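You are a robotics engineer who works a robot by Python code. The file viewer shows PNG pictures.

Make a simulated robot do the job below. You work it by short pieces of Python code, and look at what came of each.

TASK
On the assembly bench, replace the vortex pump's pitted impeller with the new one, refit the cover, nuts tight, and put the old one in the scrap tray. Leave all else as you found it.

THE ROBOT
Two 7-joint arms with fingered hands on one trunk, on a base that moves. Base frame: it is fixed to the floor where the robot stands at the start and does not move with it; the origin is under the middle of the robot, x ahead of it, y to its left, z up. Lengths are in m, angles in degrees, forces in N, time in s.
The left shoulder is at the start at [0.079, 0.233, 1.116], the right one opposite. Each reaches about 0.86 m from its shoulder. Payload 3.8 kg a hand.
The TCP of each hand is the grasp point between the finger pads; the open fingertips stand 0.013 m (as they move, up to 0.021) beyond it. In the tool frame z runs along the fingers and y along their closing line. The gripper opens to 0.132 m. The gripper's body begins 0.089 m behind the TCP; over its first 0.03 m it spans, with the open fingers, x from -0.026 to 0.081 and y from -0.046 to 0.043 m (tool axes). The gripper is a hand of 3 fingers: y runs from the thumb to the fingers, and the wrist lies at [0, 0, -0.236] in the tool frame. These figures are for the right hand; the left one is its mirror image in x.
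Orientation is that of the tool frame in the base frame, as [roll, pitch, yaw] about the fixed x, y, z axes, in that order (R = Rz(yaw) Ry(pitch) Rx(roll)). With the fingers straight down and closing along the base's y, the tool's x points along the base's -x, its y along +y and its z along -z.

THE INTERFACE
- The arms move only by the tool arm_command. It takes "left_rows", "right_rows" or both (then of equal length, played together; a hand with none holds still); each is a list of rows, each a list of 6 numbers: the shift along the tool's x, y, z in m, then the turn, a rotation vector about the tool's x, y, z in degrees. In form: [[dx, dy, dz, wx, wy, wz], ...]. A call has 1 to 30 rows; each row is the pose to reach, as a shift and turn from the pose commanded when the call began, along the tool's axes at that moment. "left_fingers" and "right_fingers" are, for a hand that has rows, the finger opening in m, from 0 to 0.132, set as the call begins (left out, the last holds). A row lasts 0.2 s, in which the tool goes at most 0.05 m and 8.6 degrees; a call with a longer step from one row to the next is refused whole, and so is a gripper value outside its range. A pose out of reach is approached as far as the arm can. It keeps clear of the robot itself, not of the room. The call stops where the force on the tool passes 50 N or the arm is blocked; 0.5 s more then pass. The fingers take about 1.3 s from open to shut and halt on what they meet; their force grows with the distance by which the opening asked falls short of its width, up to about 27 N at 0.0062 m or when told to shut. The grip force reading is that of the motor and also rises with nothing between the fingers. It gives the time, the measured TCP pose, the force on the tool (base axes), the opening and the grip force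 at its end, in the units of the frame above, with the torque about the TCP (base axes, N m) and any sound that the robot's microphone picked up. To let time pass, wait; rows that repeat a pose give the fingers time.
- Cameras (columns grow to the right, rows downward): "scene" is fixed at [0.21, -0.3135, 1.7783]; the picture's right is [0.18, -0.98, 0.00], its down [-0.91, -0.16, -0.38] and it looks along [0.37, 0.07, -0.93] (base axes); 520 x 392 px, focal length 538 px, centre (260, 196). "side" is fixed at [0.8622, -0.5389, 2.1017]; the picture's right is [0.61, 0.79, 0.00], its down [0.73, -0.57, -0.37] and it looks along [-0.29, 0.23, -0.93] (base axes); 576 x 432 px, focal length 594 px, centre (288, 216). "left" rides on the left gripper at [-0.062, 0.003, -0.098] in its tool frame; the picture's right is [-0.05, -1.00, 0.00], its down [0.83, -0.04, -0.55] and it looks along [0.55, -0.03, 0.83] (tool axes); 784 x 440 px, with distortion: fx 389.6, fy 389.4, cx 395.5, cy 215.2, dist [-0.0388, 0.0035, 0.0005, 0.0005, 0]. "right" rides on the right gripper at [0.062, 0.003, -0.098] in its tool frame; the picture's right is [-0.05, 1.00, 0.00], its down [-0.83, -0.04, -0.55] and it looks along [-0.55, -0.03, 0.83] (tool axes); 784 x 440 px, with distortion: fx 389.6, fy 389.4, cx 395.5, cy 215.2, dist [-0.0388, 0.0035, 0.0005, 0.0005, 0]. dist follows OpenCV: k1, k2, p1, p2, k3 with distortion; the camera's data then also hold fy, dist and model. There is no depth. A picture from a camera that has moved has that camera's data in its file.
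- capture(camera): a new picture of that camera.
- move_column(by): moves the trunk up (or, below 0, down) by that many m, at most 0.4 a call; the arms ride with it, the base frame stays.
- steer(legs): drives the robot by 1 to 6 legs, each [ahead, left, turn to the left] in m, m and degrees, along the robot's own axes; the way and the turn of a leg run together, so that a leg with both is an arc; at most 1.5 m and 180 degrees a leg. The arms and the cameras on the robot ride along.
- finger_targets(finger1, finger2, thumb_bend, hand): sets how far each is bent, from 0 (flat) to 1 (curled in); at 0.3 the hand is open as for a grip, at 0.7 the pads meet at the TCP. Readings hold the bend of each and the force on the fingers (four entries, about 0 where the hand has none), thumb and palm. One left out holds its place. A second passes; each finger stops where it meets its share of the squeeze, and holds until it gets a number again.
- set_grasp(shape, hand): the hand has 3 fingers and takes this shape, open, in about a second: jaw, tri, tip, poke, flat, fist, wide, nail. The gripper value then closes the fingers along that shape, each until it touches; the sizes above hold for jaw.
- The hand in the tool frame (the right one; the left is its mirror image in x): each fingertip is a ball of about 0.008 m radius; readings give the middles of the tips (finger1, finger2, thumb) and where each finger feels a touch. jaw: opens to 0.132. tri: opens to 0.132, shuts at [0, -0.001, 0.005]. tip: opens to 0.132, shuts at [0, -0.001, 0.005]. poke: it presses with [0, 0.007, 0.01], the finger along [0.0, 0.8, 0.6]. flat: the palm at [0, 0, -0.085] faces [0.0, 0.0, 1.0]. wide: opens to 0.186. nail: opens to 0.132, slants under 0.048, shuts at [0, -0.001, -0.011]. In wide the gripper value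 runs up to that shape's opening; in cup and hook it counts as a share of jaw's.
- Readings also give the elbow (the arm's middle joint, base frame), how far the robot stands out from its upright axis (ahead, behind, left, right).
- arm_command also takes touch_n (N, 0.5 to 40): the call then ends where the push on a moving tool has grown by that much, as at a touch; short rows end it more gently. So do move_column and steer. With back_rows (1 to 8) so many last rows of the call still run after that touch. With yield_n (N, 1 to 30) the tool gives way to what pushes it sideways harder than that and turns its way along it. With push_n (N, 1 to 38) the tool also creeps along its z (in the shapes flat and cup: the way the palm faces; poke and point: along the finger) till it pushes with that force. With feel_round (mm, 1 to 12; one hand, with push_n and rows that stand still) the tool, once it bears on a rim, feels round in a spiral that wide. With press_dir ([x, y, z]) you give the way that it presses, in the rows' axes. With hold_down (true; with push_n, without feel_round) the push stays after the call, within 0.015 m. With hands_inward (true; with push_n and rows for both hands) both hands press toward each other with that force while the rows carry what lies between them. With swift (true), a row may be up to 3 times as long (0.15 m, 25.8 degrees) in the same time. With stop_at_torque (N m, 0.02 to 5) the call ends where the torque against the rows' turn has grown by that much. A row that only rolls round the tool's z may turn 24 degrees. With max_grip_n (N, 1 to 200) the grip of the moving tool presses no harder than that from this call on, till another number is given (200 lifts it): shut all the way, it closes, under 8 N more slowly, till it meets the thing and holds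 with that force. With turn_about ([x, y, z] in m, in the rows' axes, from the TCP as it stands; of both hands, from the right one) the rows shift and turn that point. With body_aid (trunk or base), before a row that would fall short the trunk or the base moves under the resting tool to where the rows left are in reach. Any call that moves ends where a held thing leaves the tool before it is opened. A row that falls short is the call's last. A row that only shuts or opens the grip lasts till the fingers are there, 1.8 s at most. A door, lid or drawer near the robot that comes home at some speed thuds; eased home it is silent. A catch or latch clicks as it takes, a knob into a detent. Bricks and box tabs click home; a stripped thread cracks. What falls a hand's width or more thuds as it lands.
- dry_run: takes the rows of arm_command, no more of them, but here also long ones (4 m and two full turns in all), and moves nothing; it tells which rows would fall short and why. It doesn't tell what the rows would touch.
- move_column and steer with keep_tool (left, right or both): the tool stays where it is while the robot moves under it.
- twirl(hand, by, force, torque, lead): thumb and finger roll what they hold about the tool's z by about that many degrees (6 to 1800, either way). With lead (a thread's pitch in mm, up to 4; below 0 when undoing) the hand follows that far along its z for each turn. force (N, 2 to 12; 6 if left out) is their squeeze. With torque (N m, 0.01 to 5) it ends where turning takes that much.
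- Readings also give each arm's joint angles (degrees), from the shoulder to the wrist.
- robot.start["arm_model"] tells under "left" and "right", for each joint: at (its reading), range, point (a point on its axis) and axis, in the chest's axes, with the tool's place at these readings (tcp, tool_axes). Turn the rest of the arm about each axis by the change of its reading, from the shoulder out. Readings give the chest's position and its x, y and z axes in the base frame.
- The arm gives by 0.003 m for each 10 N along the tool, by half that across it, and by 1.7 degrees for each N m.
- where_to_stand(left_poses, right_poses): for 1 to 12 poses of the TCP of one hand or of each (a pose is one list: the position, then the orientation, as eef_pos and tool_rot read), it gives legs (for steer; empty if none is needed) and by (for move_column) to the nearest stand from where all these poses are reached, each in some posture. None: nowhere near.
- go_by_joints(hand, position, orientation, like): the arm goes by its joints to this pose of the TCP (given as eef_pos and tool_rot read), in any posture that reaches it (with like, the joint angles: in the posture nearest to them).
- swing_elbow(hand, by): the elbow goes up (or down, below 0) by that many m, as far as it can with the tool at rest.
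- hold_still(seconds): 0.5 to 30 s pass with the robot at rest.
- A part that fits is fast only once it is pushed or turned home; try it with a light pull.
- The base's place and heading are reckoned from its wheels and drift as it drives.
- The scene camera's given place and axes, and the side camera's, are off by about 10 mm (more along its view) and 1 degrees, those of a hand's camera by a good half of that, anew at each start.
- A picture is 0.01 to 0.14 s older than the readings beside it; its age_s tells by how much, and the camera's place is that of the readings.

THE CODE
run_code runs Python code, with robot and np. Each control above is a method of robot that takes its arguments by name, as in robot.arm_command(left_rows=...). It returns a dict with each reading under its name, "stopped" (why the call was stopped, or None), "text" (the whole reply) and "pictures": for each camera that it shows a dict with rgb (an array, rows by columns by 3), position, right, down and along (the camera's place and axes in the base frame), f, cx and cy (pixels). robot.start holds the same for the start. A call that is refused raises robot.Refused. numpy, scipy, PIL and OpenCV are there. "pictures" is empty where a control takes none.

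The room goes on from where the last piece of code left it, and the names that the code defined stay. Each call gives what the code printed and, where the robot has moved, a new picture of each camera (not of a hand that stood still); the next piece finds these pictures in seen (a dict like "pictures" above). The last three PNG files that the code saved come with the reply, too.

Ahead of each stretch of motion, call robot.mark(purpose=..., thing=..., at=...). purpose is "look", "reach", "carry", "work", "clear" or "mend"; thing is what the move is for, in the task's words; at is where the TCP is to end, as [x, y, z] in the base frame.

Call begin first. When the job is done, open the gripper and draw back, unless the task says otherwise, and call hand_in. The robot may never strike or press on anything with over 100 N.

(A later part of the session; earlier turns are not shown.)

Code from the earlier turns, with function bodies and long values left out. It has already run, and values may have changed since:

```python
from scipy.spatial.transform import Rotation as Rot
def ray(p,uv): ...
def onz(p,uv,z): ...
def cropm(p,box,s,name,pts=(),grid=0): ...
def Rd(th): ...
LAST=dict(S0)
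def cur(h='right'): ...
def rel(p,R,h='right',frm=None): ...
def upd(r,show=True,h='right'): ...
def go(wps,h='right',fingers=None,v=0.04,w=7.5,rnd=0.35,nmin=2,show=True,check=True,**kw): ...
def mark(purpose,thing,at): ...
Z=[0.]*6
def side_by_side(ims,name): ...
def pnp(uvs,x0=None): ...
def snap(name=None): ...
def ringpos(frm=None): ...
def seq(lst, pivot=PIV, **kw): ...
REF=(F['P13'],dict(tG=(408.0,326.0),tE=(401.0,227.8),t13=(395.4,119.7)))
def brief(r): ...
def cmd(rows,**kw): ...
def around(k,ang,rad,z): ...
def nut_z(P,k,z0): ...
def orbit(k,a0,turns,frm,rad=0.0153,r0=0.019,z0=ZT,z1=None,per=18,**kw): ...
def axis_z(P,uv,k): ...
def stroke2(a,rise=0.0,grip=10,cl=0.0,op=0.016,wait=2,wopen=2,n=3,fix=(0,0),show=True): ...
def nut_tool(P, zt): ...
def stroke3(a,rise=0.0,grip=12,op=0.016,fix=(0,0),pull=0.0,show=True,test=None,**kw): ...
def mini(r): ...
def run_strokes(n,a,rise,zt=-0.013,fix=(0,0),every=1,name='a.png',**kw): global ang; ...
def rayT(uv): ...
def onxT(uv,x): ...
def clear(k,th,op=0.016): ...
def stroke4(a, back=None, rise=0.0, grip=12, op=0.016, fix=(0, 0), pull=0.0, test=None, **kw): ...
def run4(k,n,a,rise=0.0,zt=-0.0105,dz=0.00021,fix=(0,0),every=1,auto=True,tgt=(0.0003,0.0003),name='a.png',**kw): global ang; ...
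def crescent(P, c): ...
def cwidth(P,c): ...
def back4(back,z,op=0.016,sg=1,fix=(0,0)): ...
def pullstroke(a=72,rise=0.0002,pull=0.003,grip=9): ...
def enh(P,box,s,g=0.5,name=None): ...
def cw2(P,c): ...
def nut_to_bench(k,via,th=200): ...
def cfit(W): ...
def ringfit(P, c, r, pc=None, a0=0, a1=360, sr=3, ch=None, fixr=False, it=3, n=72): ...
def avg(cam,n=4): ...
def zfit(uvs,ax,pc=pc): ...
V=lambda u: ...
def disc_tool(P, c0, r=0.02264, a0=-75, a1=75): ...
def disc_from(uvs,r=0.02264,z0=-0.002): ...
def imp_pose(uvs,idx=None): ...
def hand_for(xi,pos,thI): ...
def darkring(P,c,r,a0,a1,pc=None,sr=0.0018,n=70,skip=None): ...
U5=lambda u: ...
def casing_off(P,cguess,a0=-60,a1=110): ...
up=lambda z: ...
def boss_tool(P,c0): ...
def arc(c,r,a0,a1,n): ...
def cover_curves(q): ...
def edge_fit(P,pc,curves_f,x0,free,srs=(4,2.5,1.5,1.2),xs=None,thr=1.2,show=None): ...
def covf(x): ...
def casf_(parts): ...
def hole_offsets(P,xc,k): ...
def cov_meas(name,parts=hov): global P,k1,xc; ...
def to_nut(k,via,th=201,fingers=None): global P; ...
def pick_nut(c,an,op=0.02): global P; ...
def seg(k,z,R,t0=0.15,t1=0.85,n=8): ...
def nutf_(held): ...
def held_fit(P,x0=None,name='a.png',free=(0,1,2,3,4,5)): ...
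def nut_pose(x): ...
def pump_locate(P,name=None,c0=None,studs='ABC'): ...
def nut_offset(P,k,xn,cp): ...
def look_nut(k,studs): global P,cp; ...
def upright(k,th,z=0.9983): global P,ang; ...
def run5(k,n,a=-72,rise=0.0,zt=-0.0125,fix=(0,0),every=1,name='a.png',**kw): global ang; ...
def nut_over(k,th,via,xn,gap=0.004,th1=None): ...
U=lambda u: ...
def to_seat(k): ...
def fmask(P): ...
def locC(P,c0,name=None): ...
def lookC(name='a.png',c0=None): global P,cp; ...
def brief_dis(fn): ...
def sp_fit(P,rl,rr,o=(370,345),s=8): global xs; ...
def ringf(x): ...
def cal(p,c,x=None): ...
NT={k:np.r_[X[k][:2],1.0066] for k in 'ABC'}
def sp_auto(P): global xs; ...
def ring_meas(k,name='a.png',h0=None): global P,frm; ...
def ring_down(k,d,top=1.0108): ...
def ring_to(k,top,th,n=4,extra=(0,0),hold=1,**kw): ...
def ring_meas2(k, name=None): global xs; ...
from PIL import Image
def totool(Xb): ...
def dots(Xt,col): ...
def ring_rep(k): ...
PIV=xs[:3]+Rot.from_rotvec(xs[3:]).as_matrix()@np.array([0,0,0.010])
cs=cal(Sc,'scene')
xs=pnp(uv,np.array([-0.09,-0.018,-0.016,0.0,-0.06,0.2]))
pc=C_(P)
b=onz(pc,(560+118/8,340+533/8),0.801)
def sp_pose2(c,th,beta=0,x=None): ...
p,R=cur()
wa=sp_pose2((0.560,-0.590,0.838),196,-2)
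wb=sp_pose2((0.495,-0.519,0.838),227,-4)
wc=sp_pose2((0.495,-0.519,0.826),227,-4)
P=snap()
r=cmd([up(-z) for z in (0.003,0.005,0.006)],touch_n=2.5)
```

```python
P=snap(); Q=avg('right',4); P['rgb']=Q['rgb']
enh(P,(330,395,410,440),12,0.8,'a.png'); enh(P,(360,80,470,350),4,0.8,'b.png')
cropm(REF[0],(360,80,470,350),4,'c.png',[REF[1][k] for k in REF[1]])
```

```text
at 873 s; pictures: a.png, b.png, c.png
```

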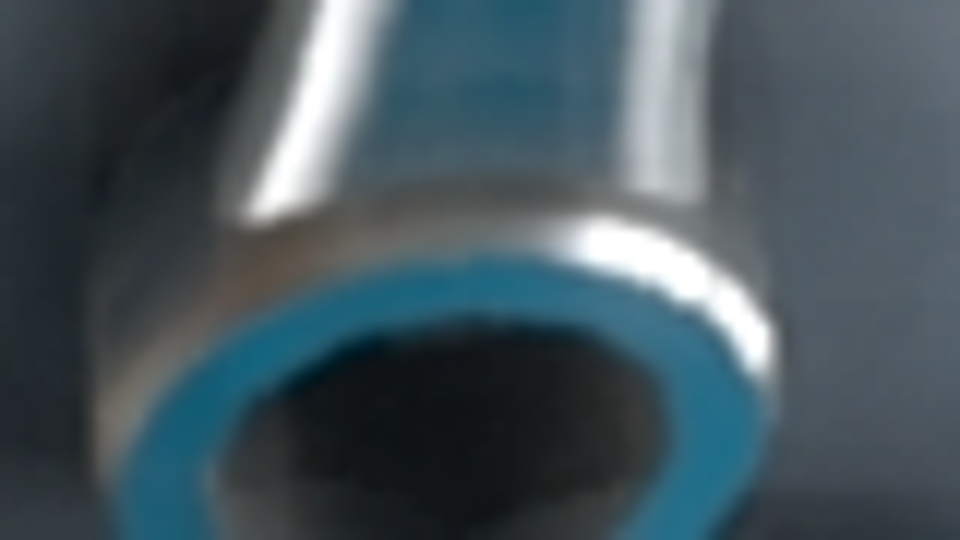

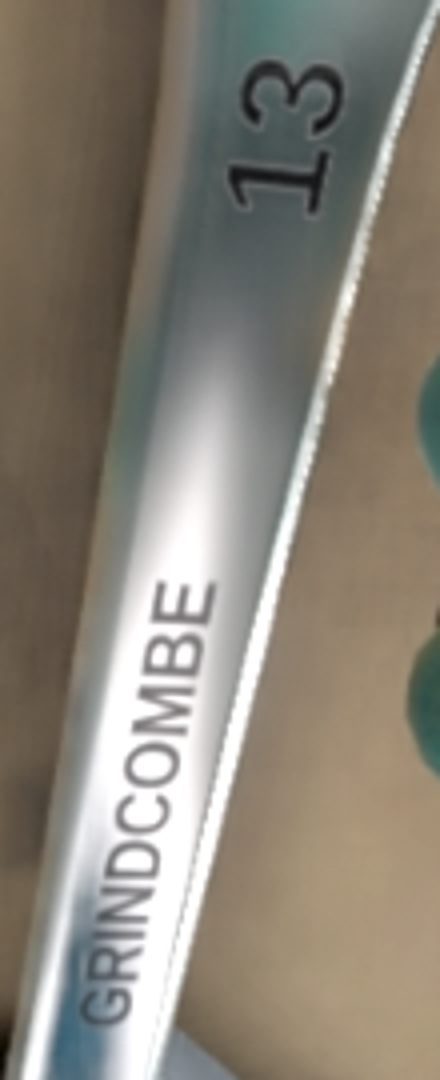

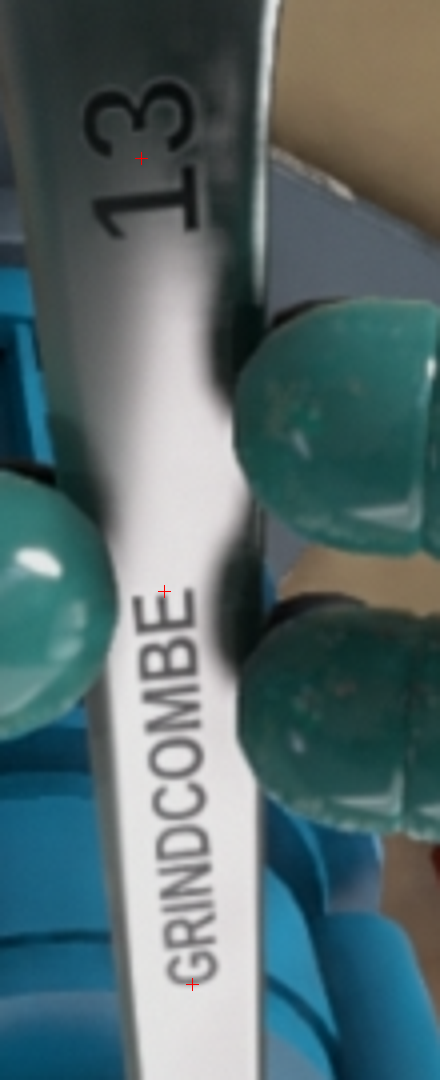

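```python
uv=dict(rl=np.array((347.7,435.8)),rr=np.array((385.7,431.5)),tG=np.array((386,336.)),tE=np.array((406.5,225.8)),t13=np.array((431.5,115.2)))
xs=pnp(uv,xs); c,th,ax=ringpos(); print(c,th,np.degrees(Rd(th).T@ax)[:2])
p,R=cur(); Rm=Rot.from_rotvec(xs[3:]).as_matrix()
for L_ in (0.07,0.08,0.09,0.16): print(L_,p+R@(xs[:3]+Rm@[L_,0,0.005]))
print(LAST['right_fingertips'])
# grip: hand pitched with the spanner, no roll; handle middle 80 mm from the ring at the balls' height
Rs=R@Rm; beta=np.degrees(np.arcsin(Rs[2,0])); print('beta',beta)
```

```text
pnp [-88.8562 -18.7556 -19.6538] [13.1811 -5.8528 13.3175] [ 0.6 -0.2 -0.3  0.1 -1.7  0.5  1.2 -0.4 -0.3  0. ]
[ 0.4991 -0.5209  0.8246] 224.2 [-5.9496 -2.8329]
0.07 [ 0.4497 -0.5693  0.8124]
0.08 [ 0.4426 -0.5762  0.8114]
0.09 [ 0.4355 -0.5831  0.8103]
0.16 [ 0.3855 -0.6316  0.803 ]
[[0.0116, 0.0225, -0.0105], [-0.0115, 0.0213, -0.01], [-0.0003, -0.0232, -0.0114]]
beta -5.969180165915778
at 873 s; pictures: none, as the robot has not moved
```

```python
Rg=Rd(224.2)@Rot.from_rotvec([0,np.radians(-5),0]).as_matrix()
g_=np.array([0.4424,-0.5764,0.8108]); pg=g_-Rg@[0,-0.0007,-0.011]; print(pg)
mark('reach','spanner',pg)
q=np.array(rel(pg+[0,0,0.003],Rg)); q2=np.array(rel(pg,Rg))
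r=cmd([list(map(float,q*t)) for t in (0.3,0.7,1.0)]+[list(map(float,q2))]*2,touch_n=3)
P=snap(); Image.fromarray(P['rgb']).resize((1568,880),Image.LANCZOS).save('a.png')
```

```text
[ 0.4426 -0.5752  0.7998]
874.1 None [0.4402, -0.5754, 0.7999] -135.4 F [0.1, -0.2, -0.2] Tz 0.03 w 0.0275 0.1 [[22.5, -10.5], [21.3, -10.0], [-23.2, -11.4]] [0.1, 0.0, 0.0]
at 874 s; pictures: scene, right, side, a.png
```

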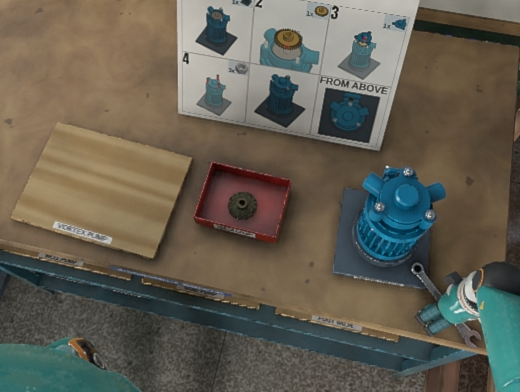

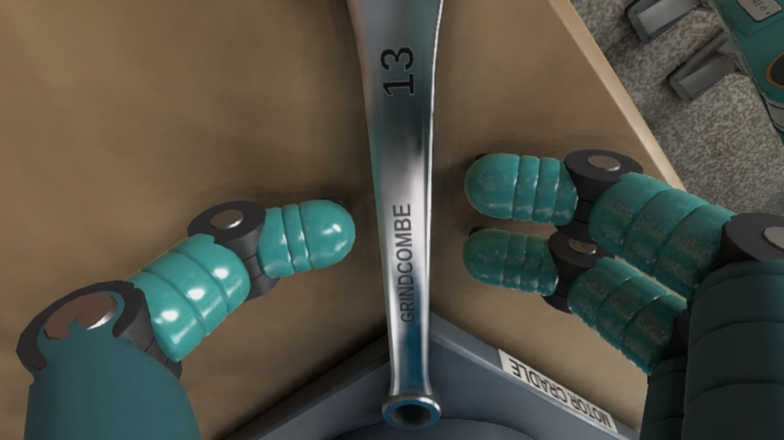

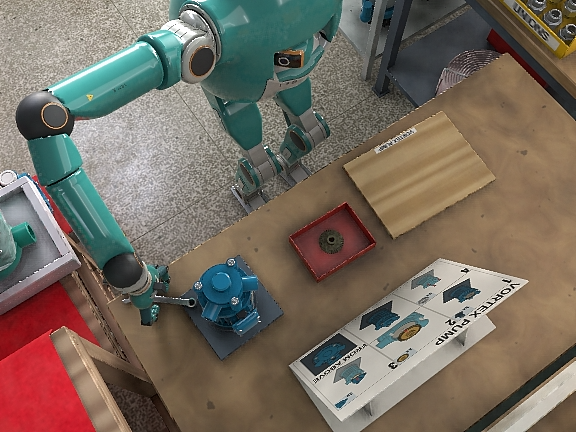

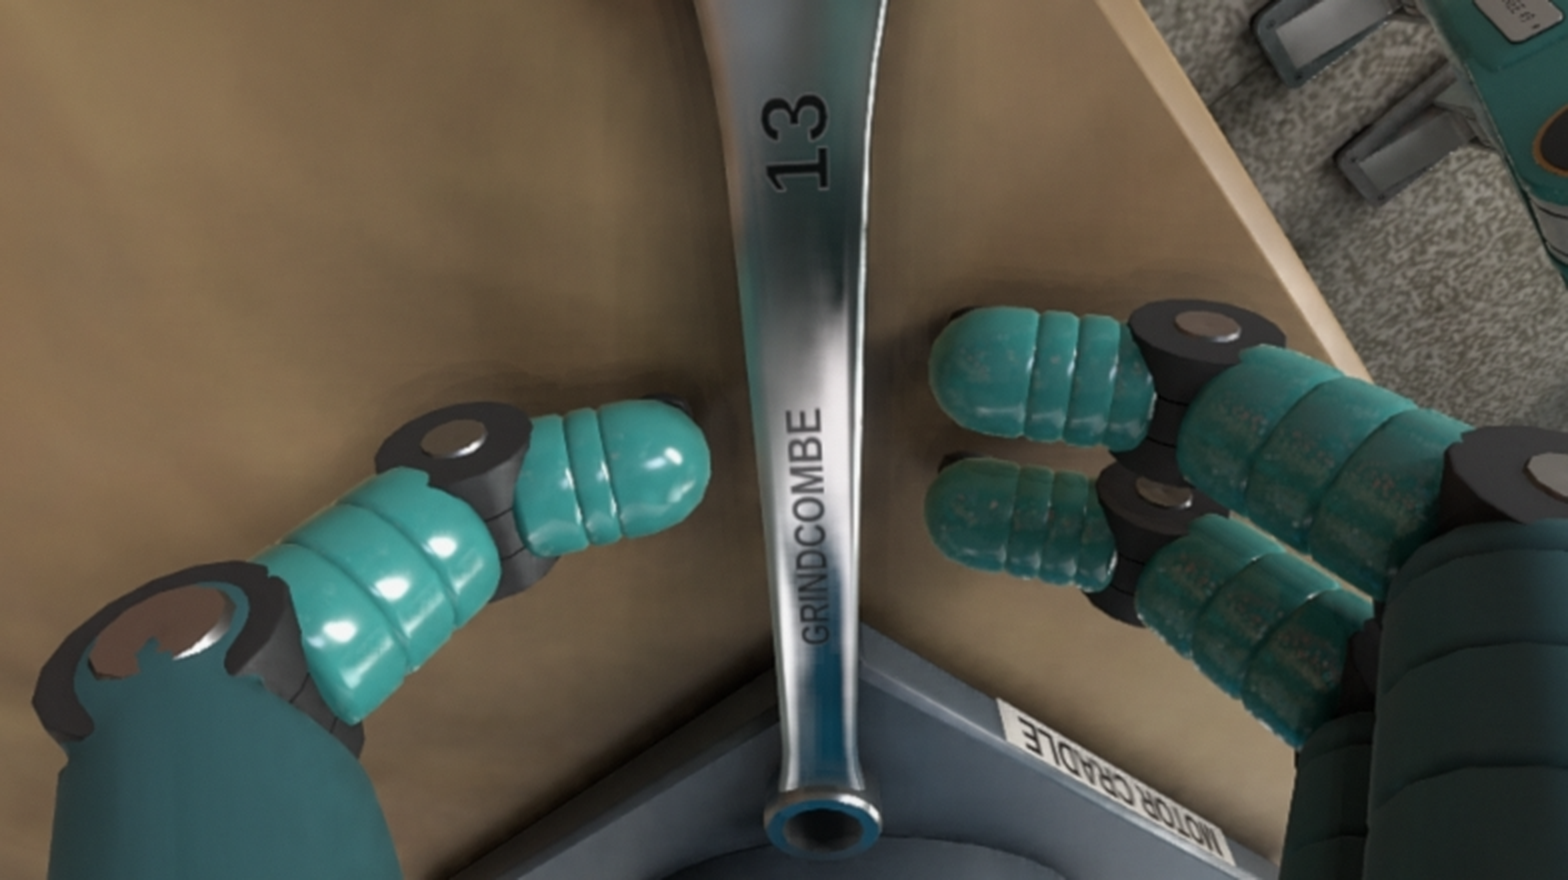

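```python
uv=dict(rl=np.array((392,414.5)),rr=np.array((431,413.5)),tG=np.array((408.5,322.)),tE=np.array((401.5,204.5)),t13=np.array((397.5,72)))
xs=pnp(uv,xs); c,th,ax=ringpos(); print(c,th,np.degrees(Rd(th).T@ax)[:2])
Rm=Rot.from_rotvec(xs[3:]).as_matrix()
for L_ in (0.069,0.081,0.093): print(L_,np.round((xs[:3]+Rm@[L_,0,0.005])*1000,1))
print(LAST['right_tool_rot'])
enh(P,(370,380,450,440),12,0.8,'a.png')
```

```text
pnp [-78.9832  -1.5751 -17.9589] [ 0.2275 -0.1147  0.2272] [-1.5  0.   2.   0.  -1.6 -0.7  0.4  0.4  0.2  0.2]
[ 0.4962 -0.5224  0.8248] 224.4 [-5.2074 -0.1096]
0.069 [-10.   -1.3 -12.8]
0.081 [  2.   -1.3 -12.8]
0.093 [ 14.   -1.2 -12.8]
[179.9, 5.1, -135.4]
at 874 s; pictures: a.png
```

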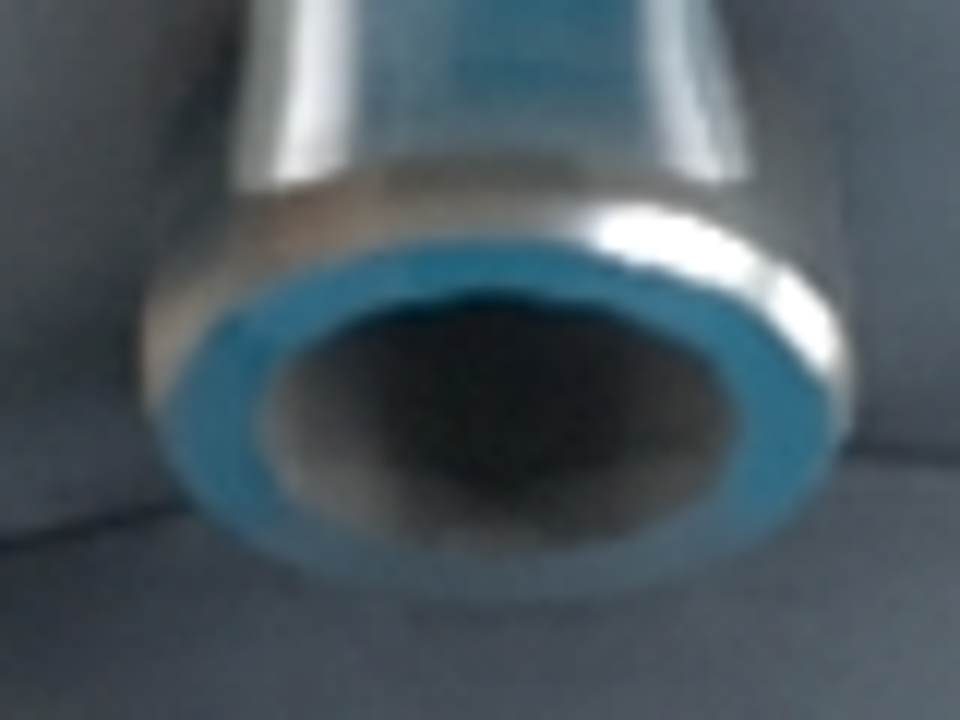

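```python
r=cmd([Z,Z,Z],right_fingers=0.0,max_grip_n=16); print(r.get('right_touch'))
P=snap(); Image.fromarray(P['rgb']).resize((1568,880),Image.LANCZOS).save('a.png')
```

```text
875.8 None [0.44, -0.5754, 0.7996] -135.4 F [1.0, 0.0, 0.3] Tz 0.01 w 0.0082 16.4 [[11.0, -10.9], [9.6, -10.5], [-14.9, -12.9]] [6.4, 6.4, 12.9]
[[0.0121, 0.0052, -0.0103], [-0.0105, 0.0043, -0.0111], [0.0, -0.0085, -0.0125]]
at 876 s; pictures: scene, right, side, a.png
```

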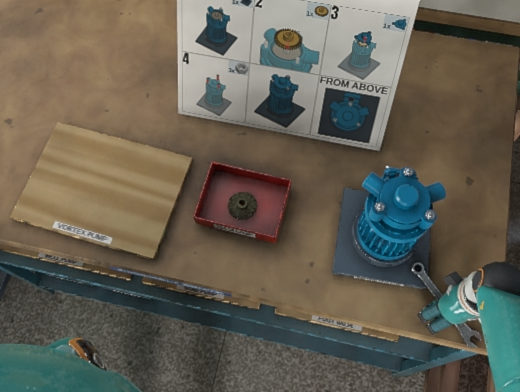

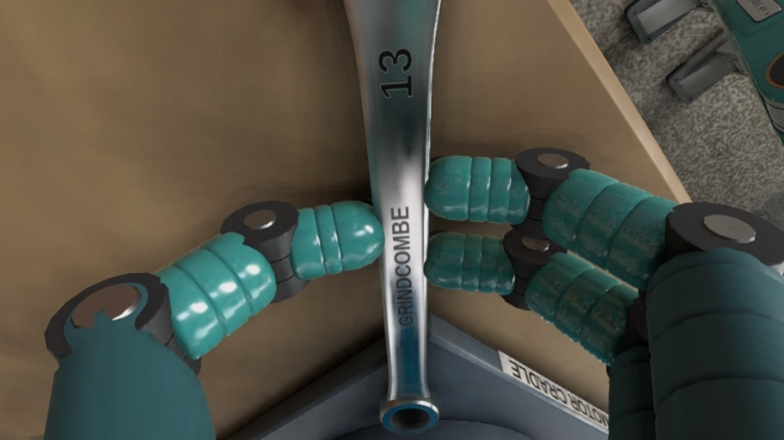

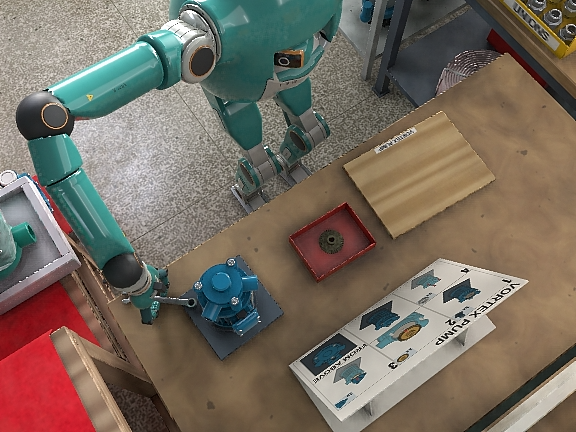

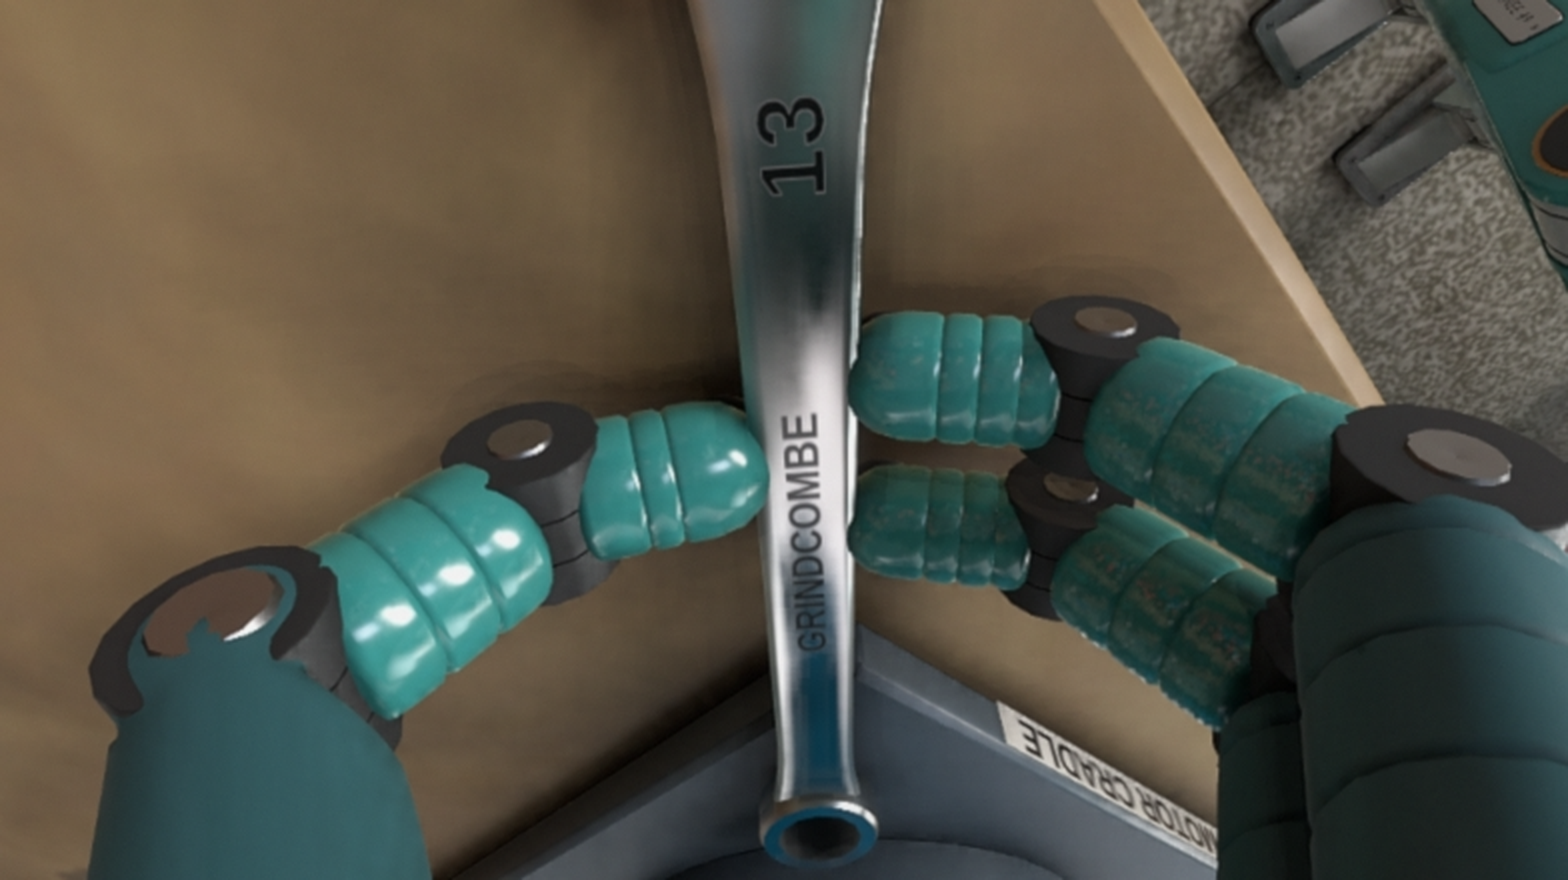

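```python
uv=dict(rl=np.array((389.5,418.5)),rr=np.array((429.3,417.5)),tG=np.array((405.7,326.)),tE=np.array((399.5,207.5)),t13=np.array((395.3,73.3)))
xs=pnp(uv,xs); p,R=cur()
wa=sp_pose2((0.492,-0.526,0.87),224.6,-3); wb=sp_pose2((0.494,-0.526,1.035),225.5,0); wc=sp_pose2(np.r_[NT['C'][:2],1.031],225.5,0); wd=sp_pose2(np.r_[NT['C'][:2],1.0215],225.5,0)
mark('carry','spanner to cover nut',wd[0])
r=go([wa,wb,wc,wd],v=0.028,w=4.5); print(r.get('right_touch'))
P=snap(); P['rgb']=avg('right',4)['rgb']; enh(P,(360,50,450,350),4,0.9,'a.png'); enh(P,(370,380,450,440),12,0.9,'b.png')
```

```text
pnp [-78.7831  -2.4114 -19.5483] [ 0.3395 -0.0697  0.416 ] [-0.9  0.1  1.1  0.  -0.5 -0.9  0.   0.6  0.1  0. ]
t 878.4 stop None | eef_pos=[0.4731, -0.5527, 1.0027] tool_rot=[179.8, 0.1, -134.4] wrist_force=[0.3, -1.0, -0.9] ft_torque=[0.01, 0.01, 0.01] grip_width=0.0081 grasp_force=16.3
    right joints allow a turn about the tool's z of: [150.0, -210.0]
[[0.0122, 0.0046, -0.0113], [-0.01, 0.0047, -0.0121], [0.0005, -0.0081, -0.0134]]
at 878 s; pictures: scene, right, side, a.png, b.png
```

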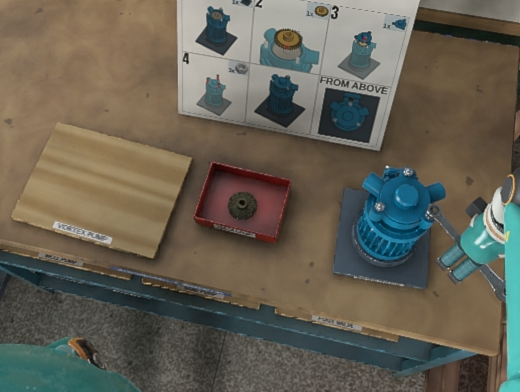

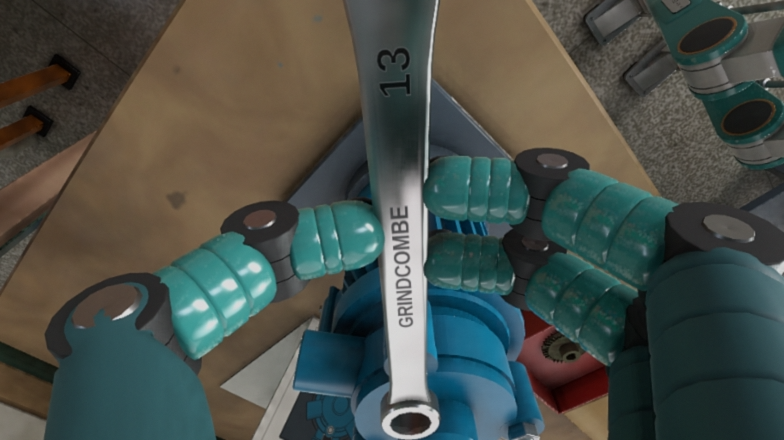

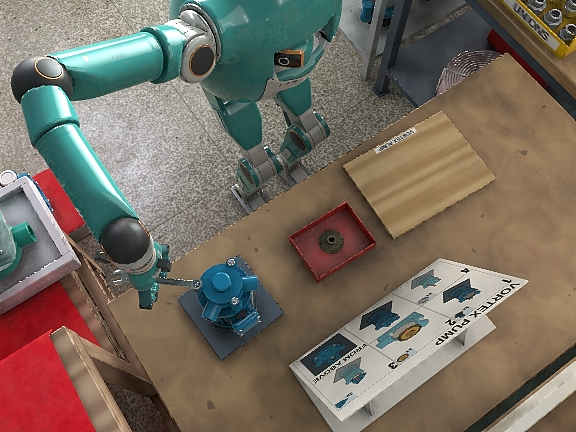

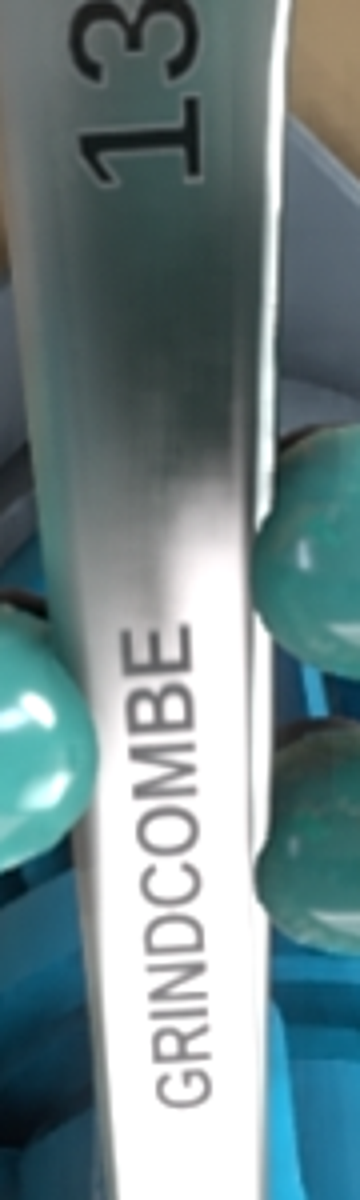

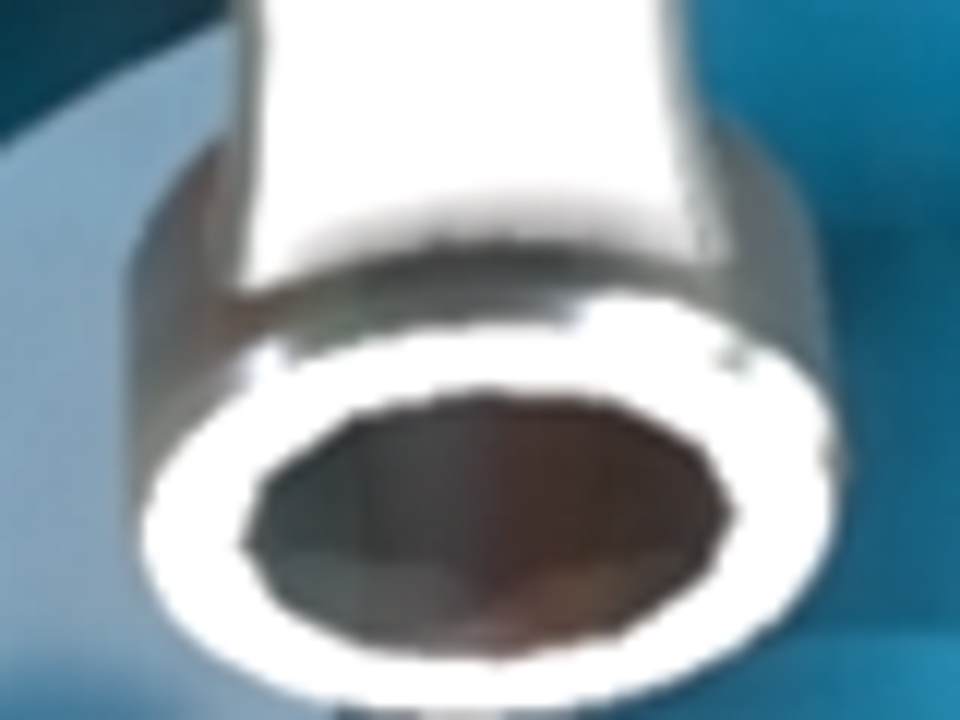

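```python
REF_old=REF
REF=(P,{'tG':np.array((360+185/4,50+1106/4)),'tE':np.array((360+156/4,50+627/4)),'t13':np.array((360+137/4,50+90/4))})
uv=dict(rl=np.array((370+243/12,380+540/12)),rr=np.array((370+736/12,380+514/12)),**REF[1]); xs=pnp(uv,xs)
d,th=ring_meas('C','a.png'); d=ring_rep('C'); print('kin',ringpos())
```

```text
pnp [-79.0508  -1.9847 -21.5846] [ 1.8479 -2.2232  0.1654] [ 0.6 -0.1 -0.4 -0.  -0.6  0.8  0.3 -0.6 -0.   0.1]
pnp [-79.0939  -2.0209 -21.6498] [ 1.5937 -2.3395  0.1757] [ 0.  -0.1  0.2 -0.1 -0.7  0.9  0.3 -0.7  0.   0.2]
h [-0.6  0.5 -0. ] {'rim': (50, 0.12), 'groove': (19, 0.24), 'lugB': (13, 0.02)}
ring top [ 0.5317 -0.4984  1.0245] heading 225.4 tilt [-2.3 -1.3] nut - ring bottom [-0.83  1.04 -9.94] along/side [-0.15  1.32]
  bottom(10mm) off along/side/z [-0.07  1.37  7.95] xs [-79.1  -2.  -21.6] [ 1.6 -2.3  0.2]
kin (array([ 0.5299, -0.4977,  1.0245]), 225.4, array([ 0.0472,  0.0133, -0.9988]))
at 878 s; pictures: a.png
```

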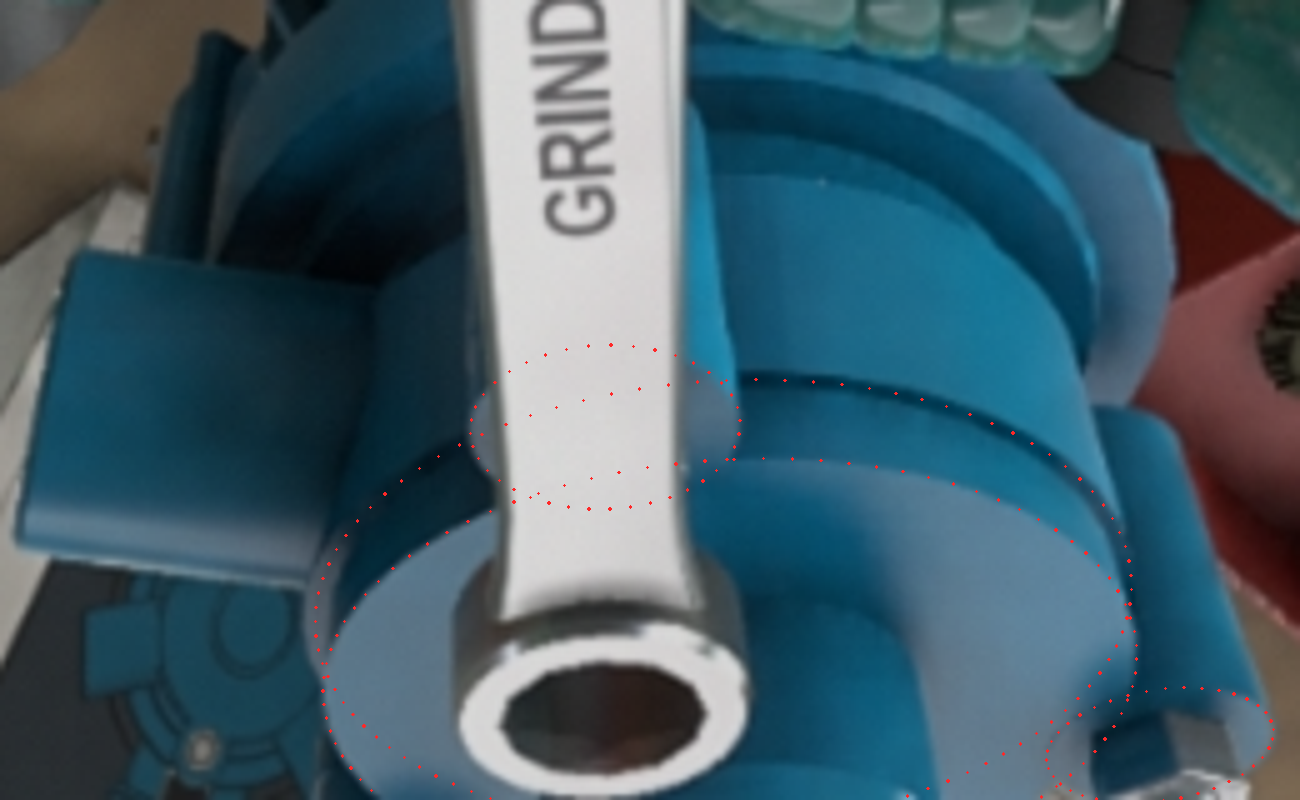

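```python
r=ring_to('C',1.0178,225.5,n=3,hold=1); print(r.get('right_touch'))
d,th=ring_meas2('C',None); d=ring_rep('C')
im=enh(P,(350,340,490,440),8,0.8,'a.png')
```

```text
879.3 None [0.4737, -0.5508, 0.9986] -134.0 F [0.5, 0.8, -0.9] Tz -0.02 w 0.0081 16.3 [[11.0, -10.9], [9.6, -10.5], [-14.9, -12.9]] [6.5, 6.6, 13.0]
[[0.0129, 0.0044, -0.0104], [-0.0111, 0.0057, -0.012], [0.0003, -0.0092, -0.0125]]
pnp [-79.0797  -2.01   -21.6119] [ 1.5194 -2.2871  0.166 ] [ 0.1 -0.1  0.1 -0.1 -0.7  0.8  0.3 -0.6 -0.   0.2]
h [-0.7 -0.5 -0.8] {'rim': (42, 0.17), 'groove': (18, 0.24), 'lugB': (4, 0.26), 'lugC': (1, 0.18)}
ring top [ 0.5313 -0.4968  1.0177] heading 225.8 tilt [-0.1 -0.2] nut - ring bottom [-0.1  -0.5  -3.09] along/side [ 0.43 -0.28]
  bottom(10mm) off along/side/z [ 0.43 -0.27  1.09] xs [-79.1  -2.  -21.6] [ 1.5 -2.3  0.2]
at 879 s; pictures: scene, right, side, a.png
```

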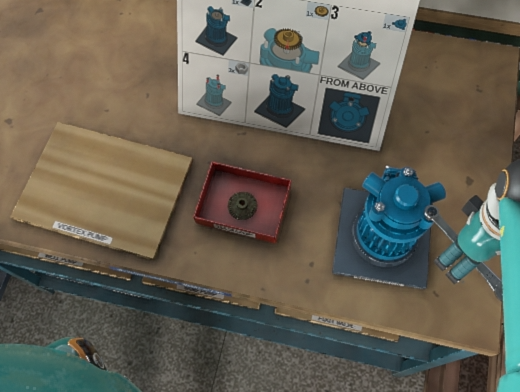

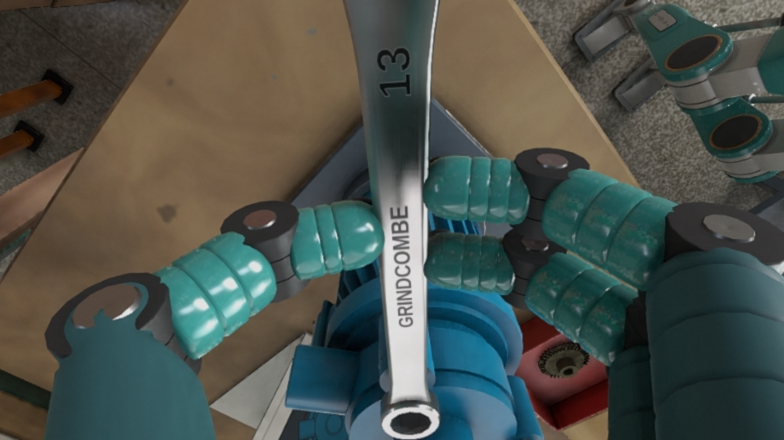

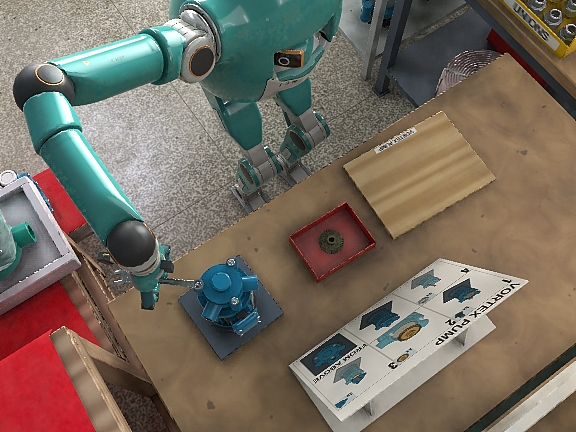

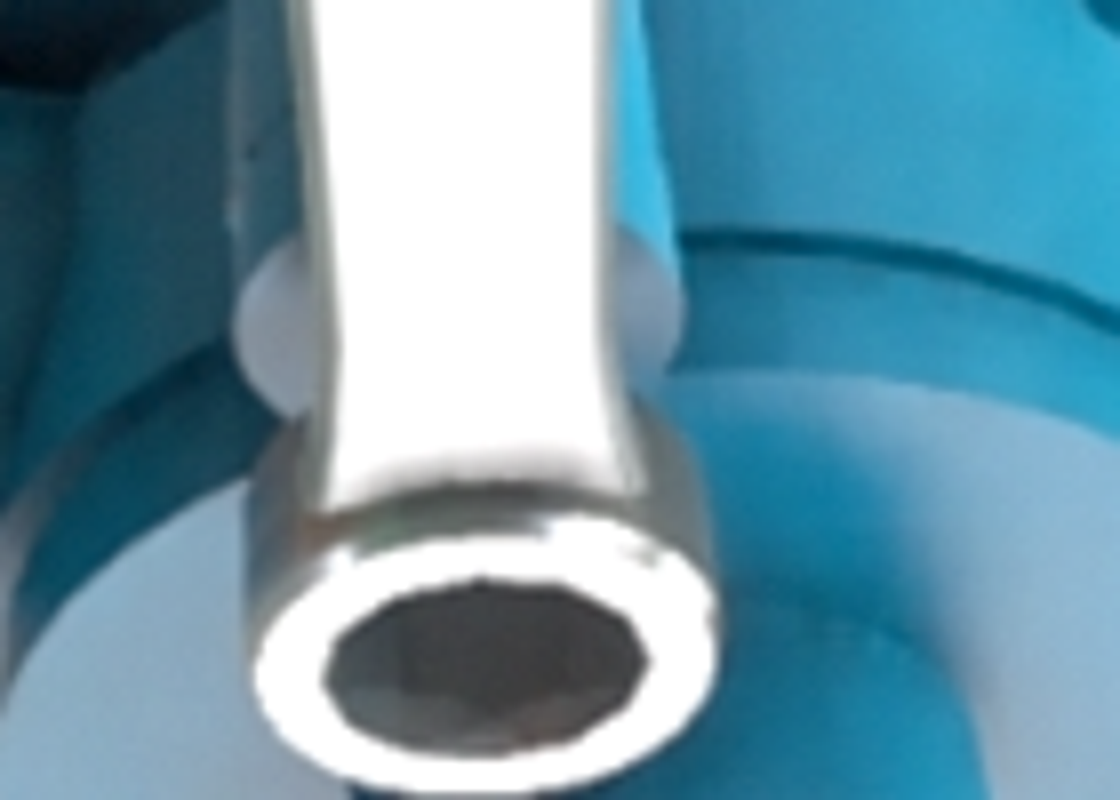

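```python
def setpiv():
    global PIV
    PIV=xs[:3]+Rot.from_rotvec(xs[3:]).as_matrix()@np.array([0,0,0.008])
setpiv(); e=d[:2]*0.8
mark('work','spanner ring onto cover nut',cur()[0]-[0,0,0.006])
r=seq([([*e,-0.0005],-0.3),([*e,-0.0015],-0.3),([*e,-0.003],-0.3),([*e,-0.0042],-0.3),([*e,-0.0042],-0.3)],pivot=PIV,touch_n=3); print(r.get('right_touch'))
d,th=ring_meas2('C',None); d=ring_rep('C')
im=enh(P,(350,340,490,440),8,0.8,'a.png')
```

```text
t 881.3 stop stopped in row 5 (right hand): the force on the tool changed by as much as was asked; the commanded pose now lies on the row's line, as far along as the tool got | eef_pos=[0.4729, -0.5503, 0.996] tool_rot=[178.8, -1.7, -134.5] wrist_force=[-1.4, 0.9, 2.6] ft_torque=[0.15, -0.15, 0.03] grip_width=0.0031 grasp_force=4.3
    right joints allow a turn about the tool's z of: [150.0, -220.0] / stopped in row 5 (right hand): the force on the tool changed by as much as was asked; the commanded pose now lies on the row's line, as far along as the tool got
[[0.0147, 0.0049, -0.0018], [-0.0111, 0.0053, -0.0069], [-0.0012, -0.0067, -0.007]]
weak tG 0.38
weak tE 0.66
weak t13 0.25
pnp [-78.0935  -0.9342 -21.8246] [ 3.1631 -1.4865 -0.5068] [  2.1  -0.7   2.8   0.6  -6.7  -0.2 -12.3   1.1   9.3  -0.5]
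h [-0.9  0.6  0. ] {'rim': (39, 0.15), 'groove': (18, 0.19), 'lugB': (3, 0.78)}
ring top [ 0.5305 -0.4969  1.0164] heading 226.1 tilt [ 0.2 -2. ] nut - ring bottom [ 0.51 -0.17 -1.79] along/side [-0.23 -0.49]
  bottom(10mm) off along/side/z [-0.24 -0.42 -0.2 ] xs [-78.1  -0.9 -21.8] [ 3.2 -1.5 -0.5]
at 881 s; pictures: scene, right, side, a.png
```

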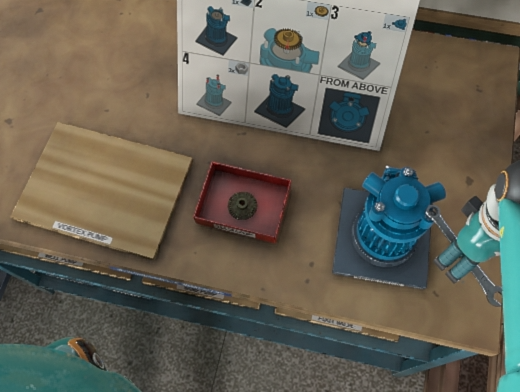

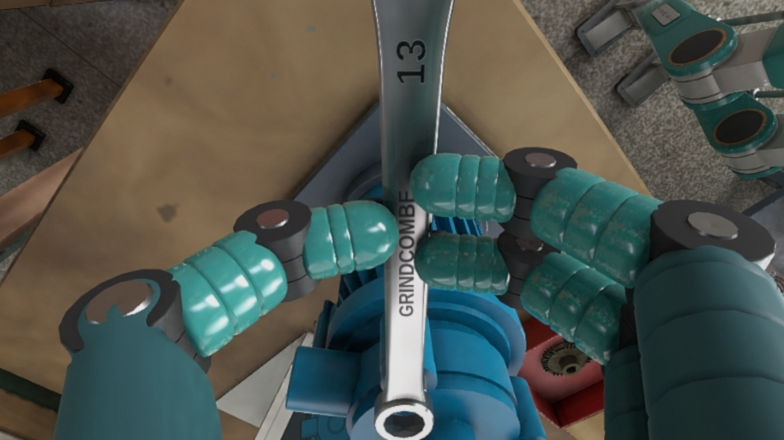

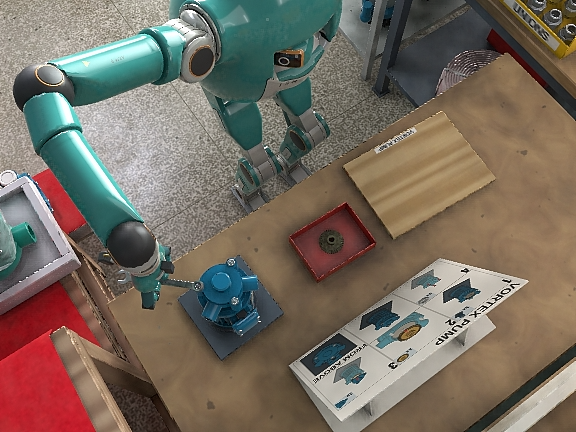

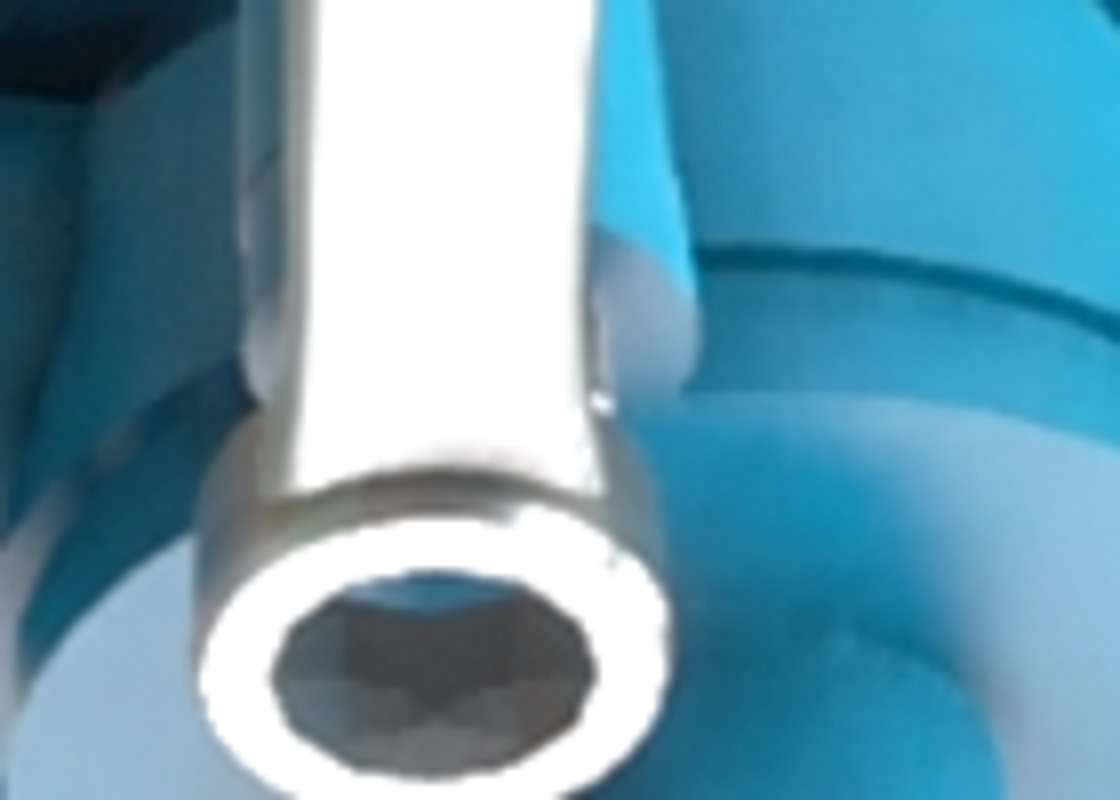

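```python
r=robot.capture(camera='right'); upd(r,False); print({k:r.get(k) for k in ('time','right_eef_pos','right_tool_rot','right_wrist_force','right_ft_torque','right_grip_width','right_grasp_force','right_finger forces','right_fingertips','right_touch')})
P=snap(); P['rgb']=avg('right',4)['rgb']; enh(P,(360,30,460,330),4,0.9,'a.png'); enh(P,(365,380,445,440),12,0.9,'b.png')
Sc=avg('scene',4); Sd=avg('side',4); side_by_side([cropm(Sc,(405,185,515,315),6,None),cropm(Sd,(110,245,240,325),6,None)],'c.png')
```

```text
{'time': None, 'right_eef_pos': None, 'right_tool_rot': None, 'right_wrist_force': None, 'right_ft_torque': None, 'right_grip_width': None, 'right_grasp_force': None, 'right_finger forces': None, 'right_fingertips': None, 'right_touch': None}
at 881 s; pictures: a.png, b.png, c.png
```

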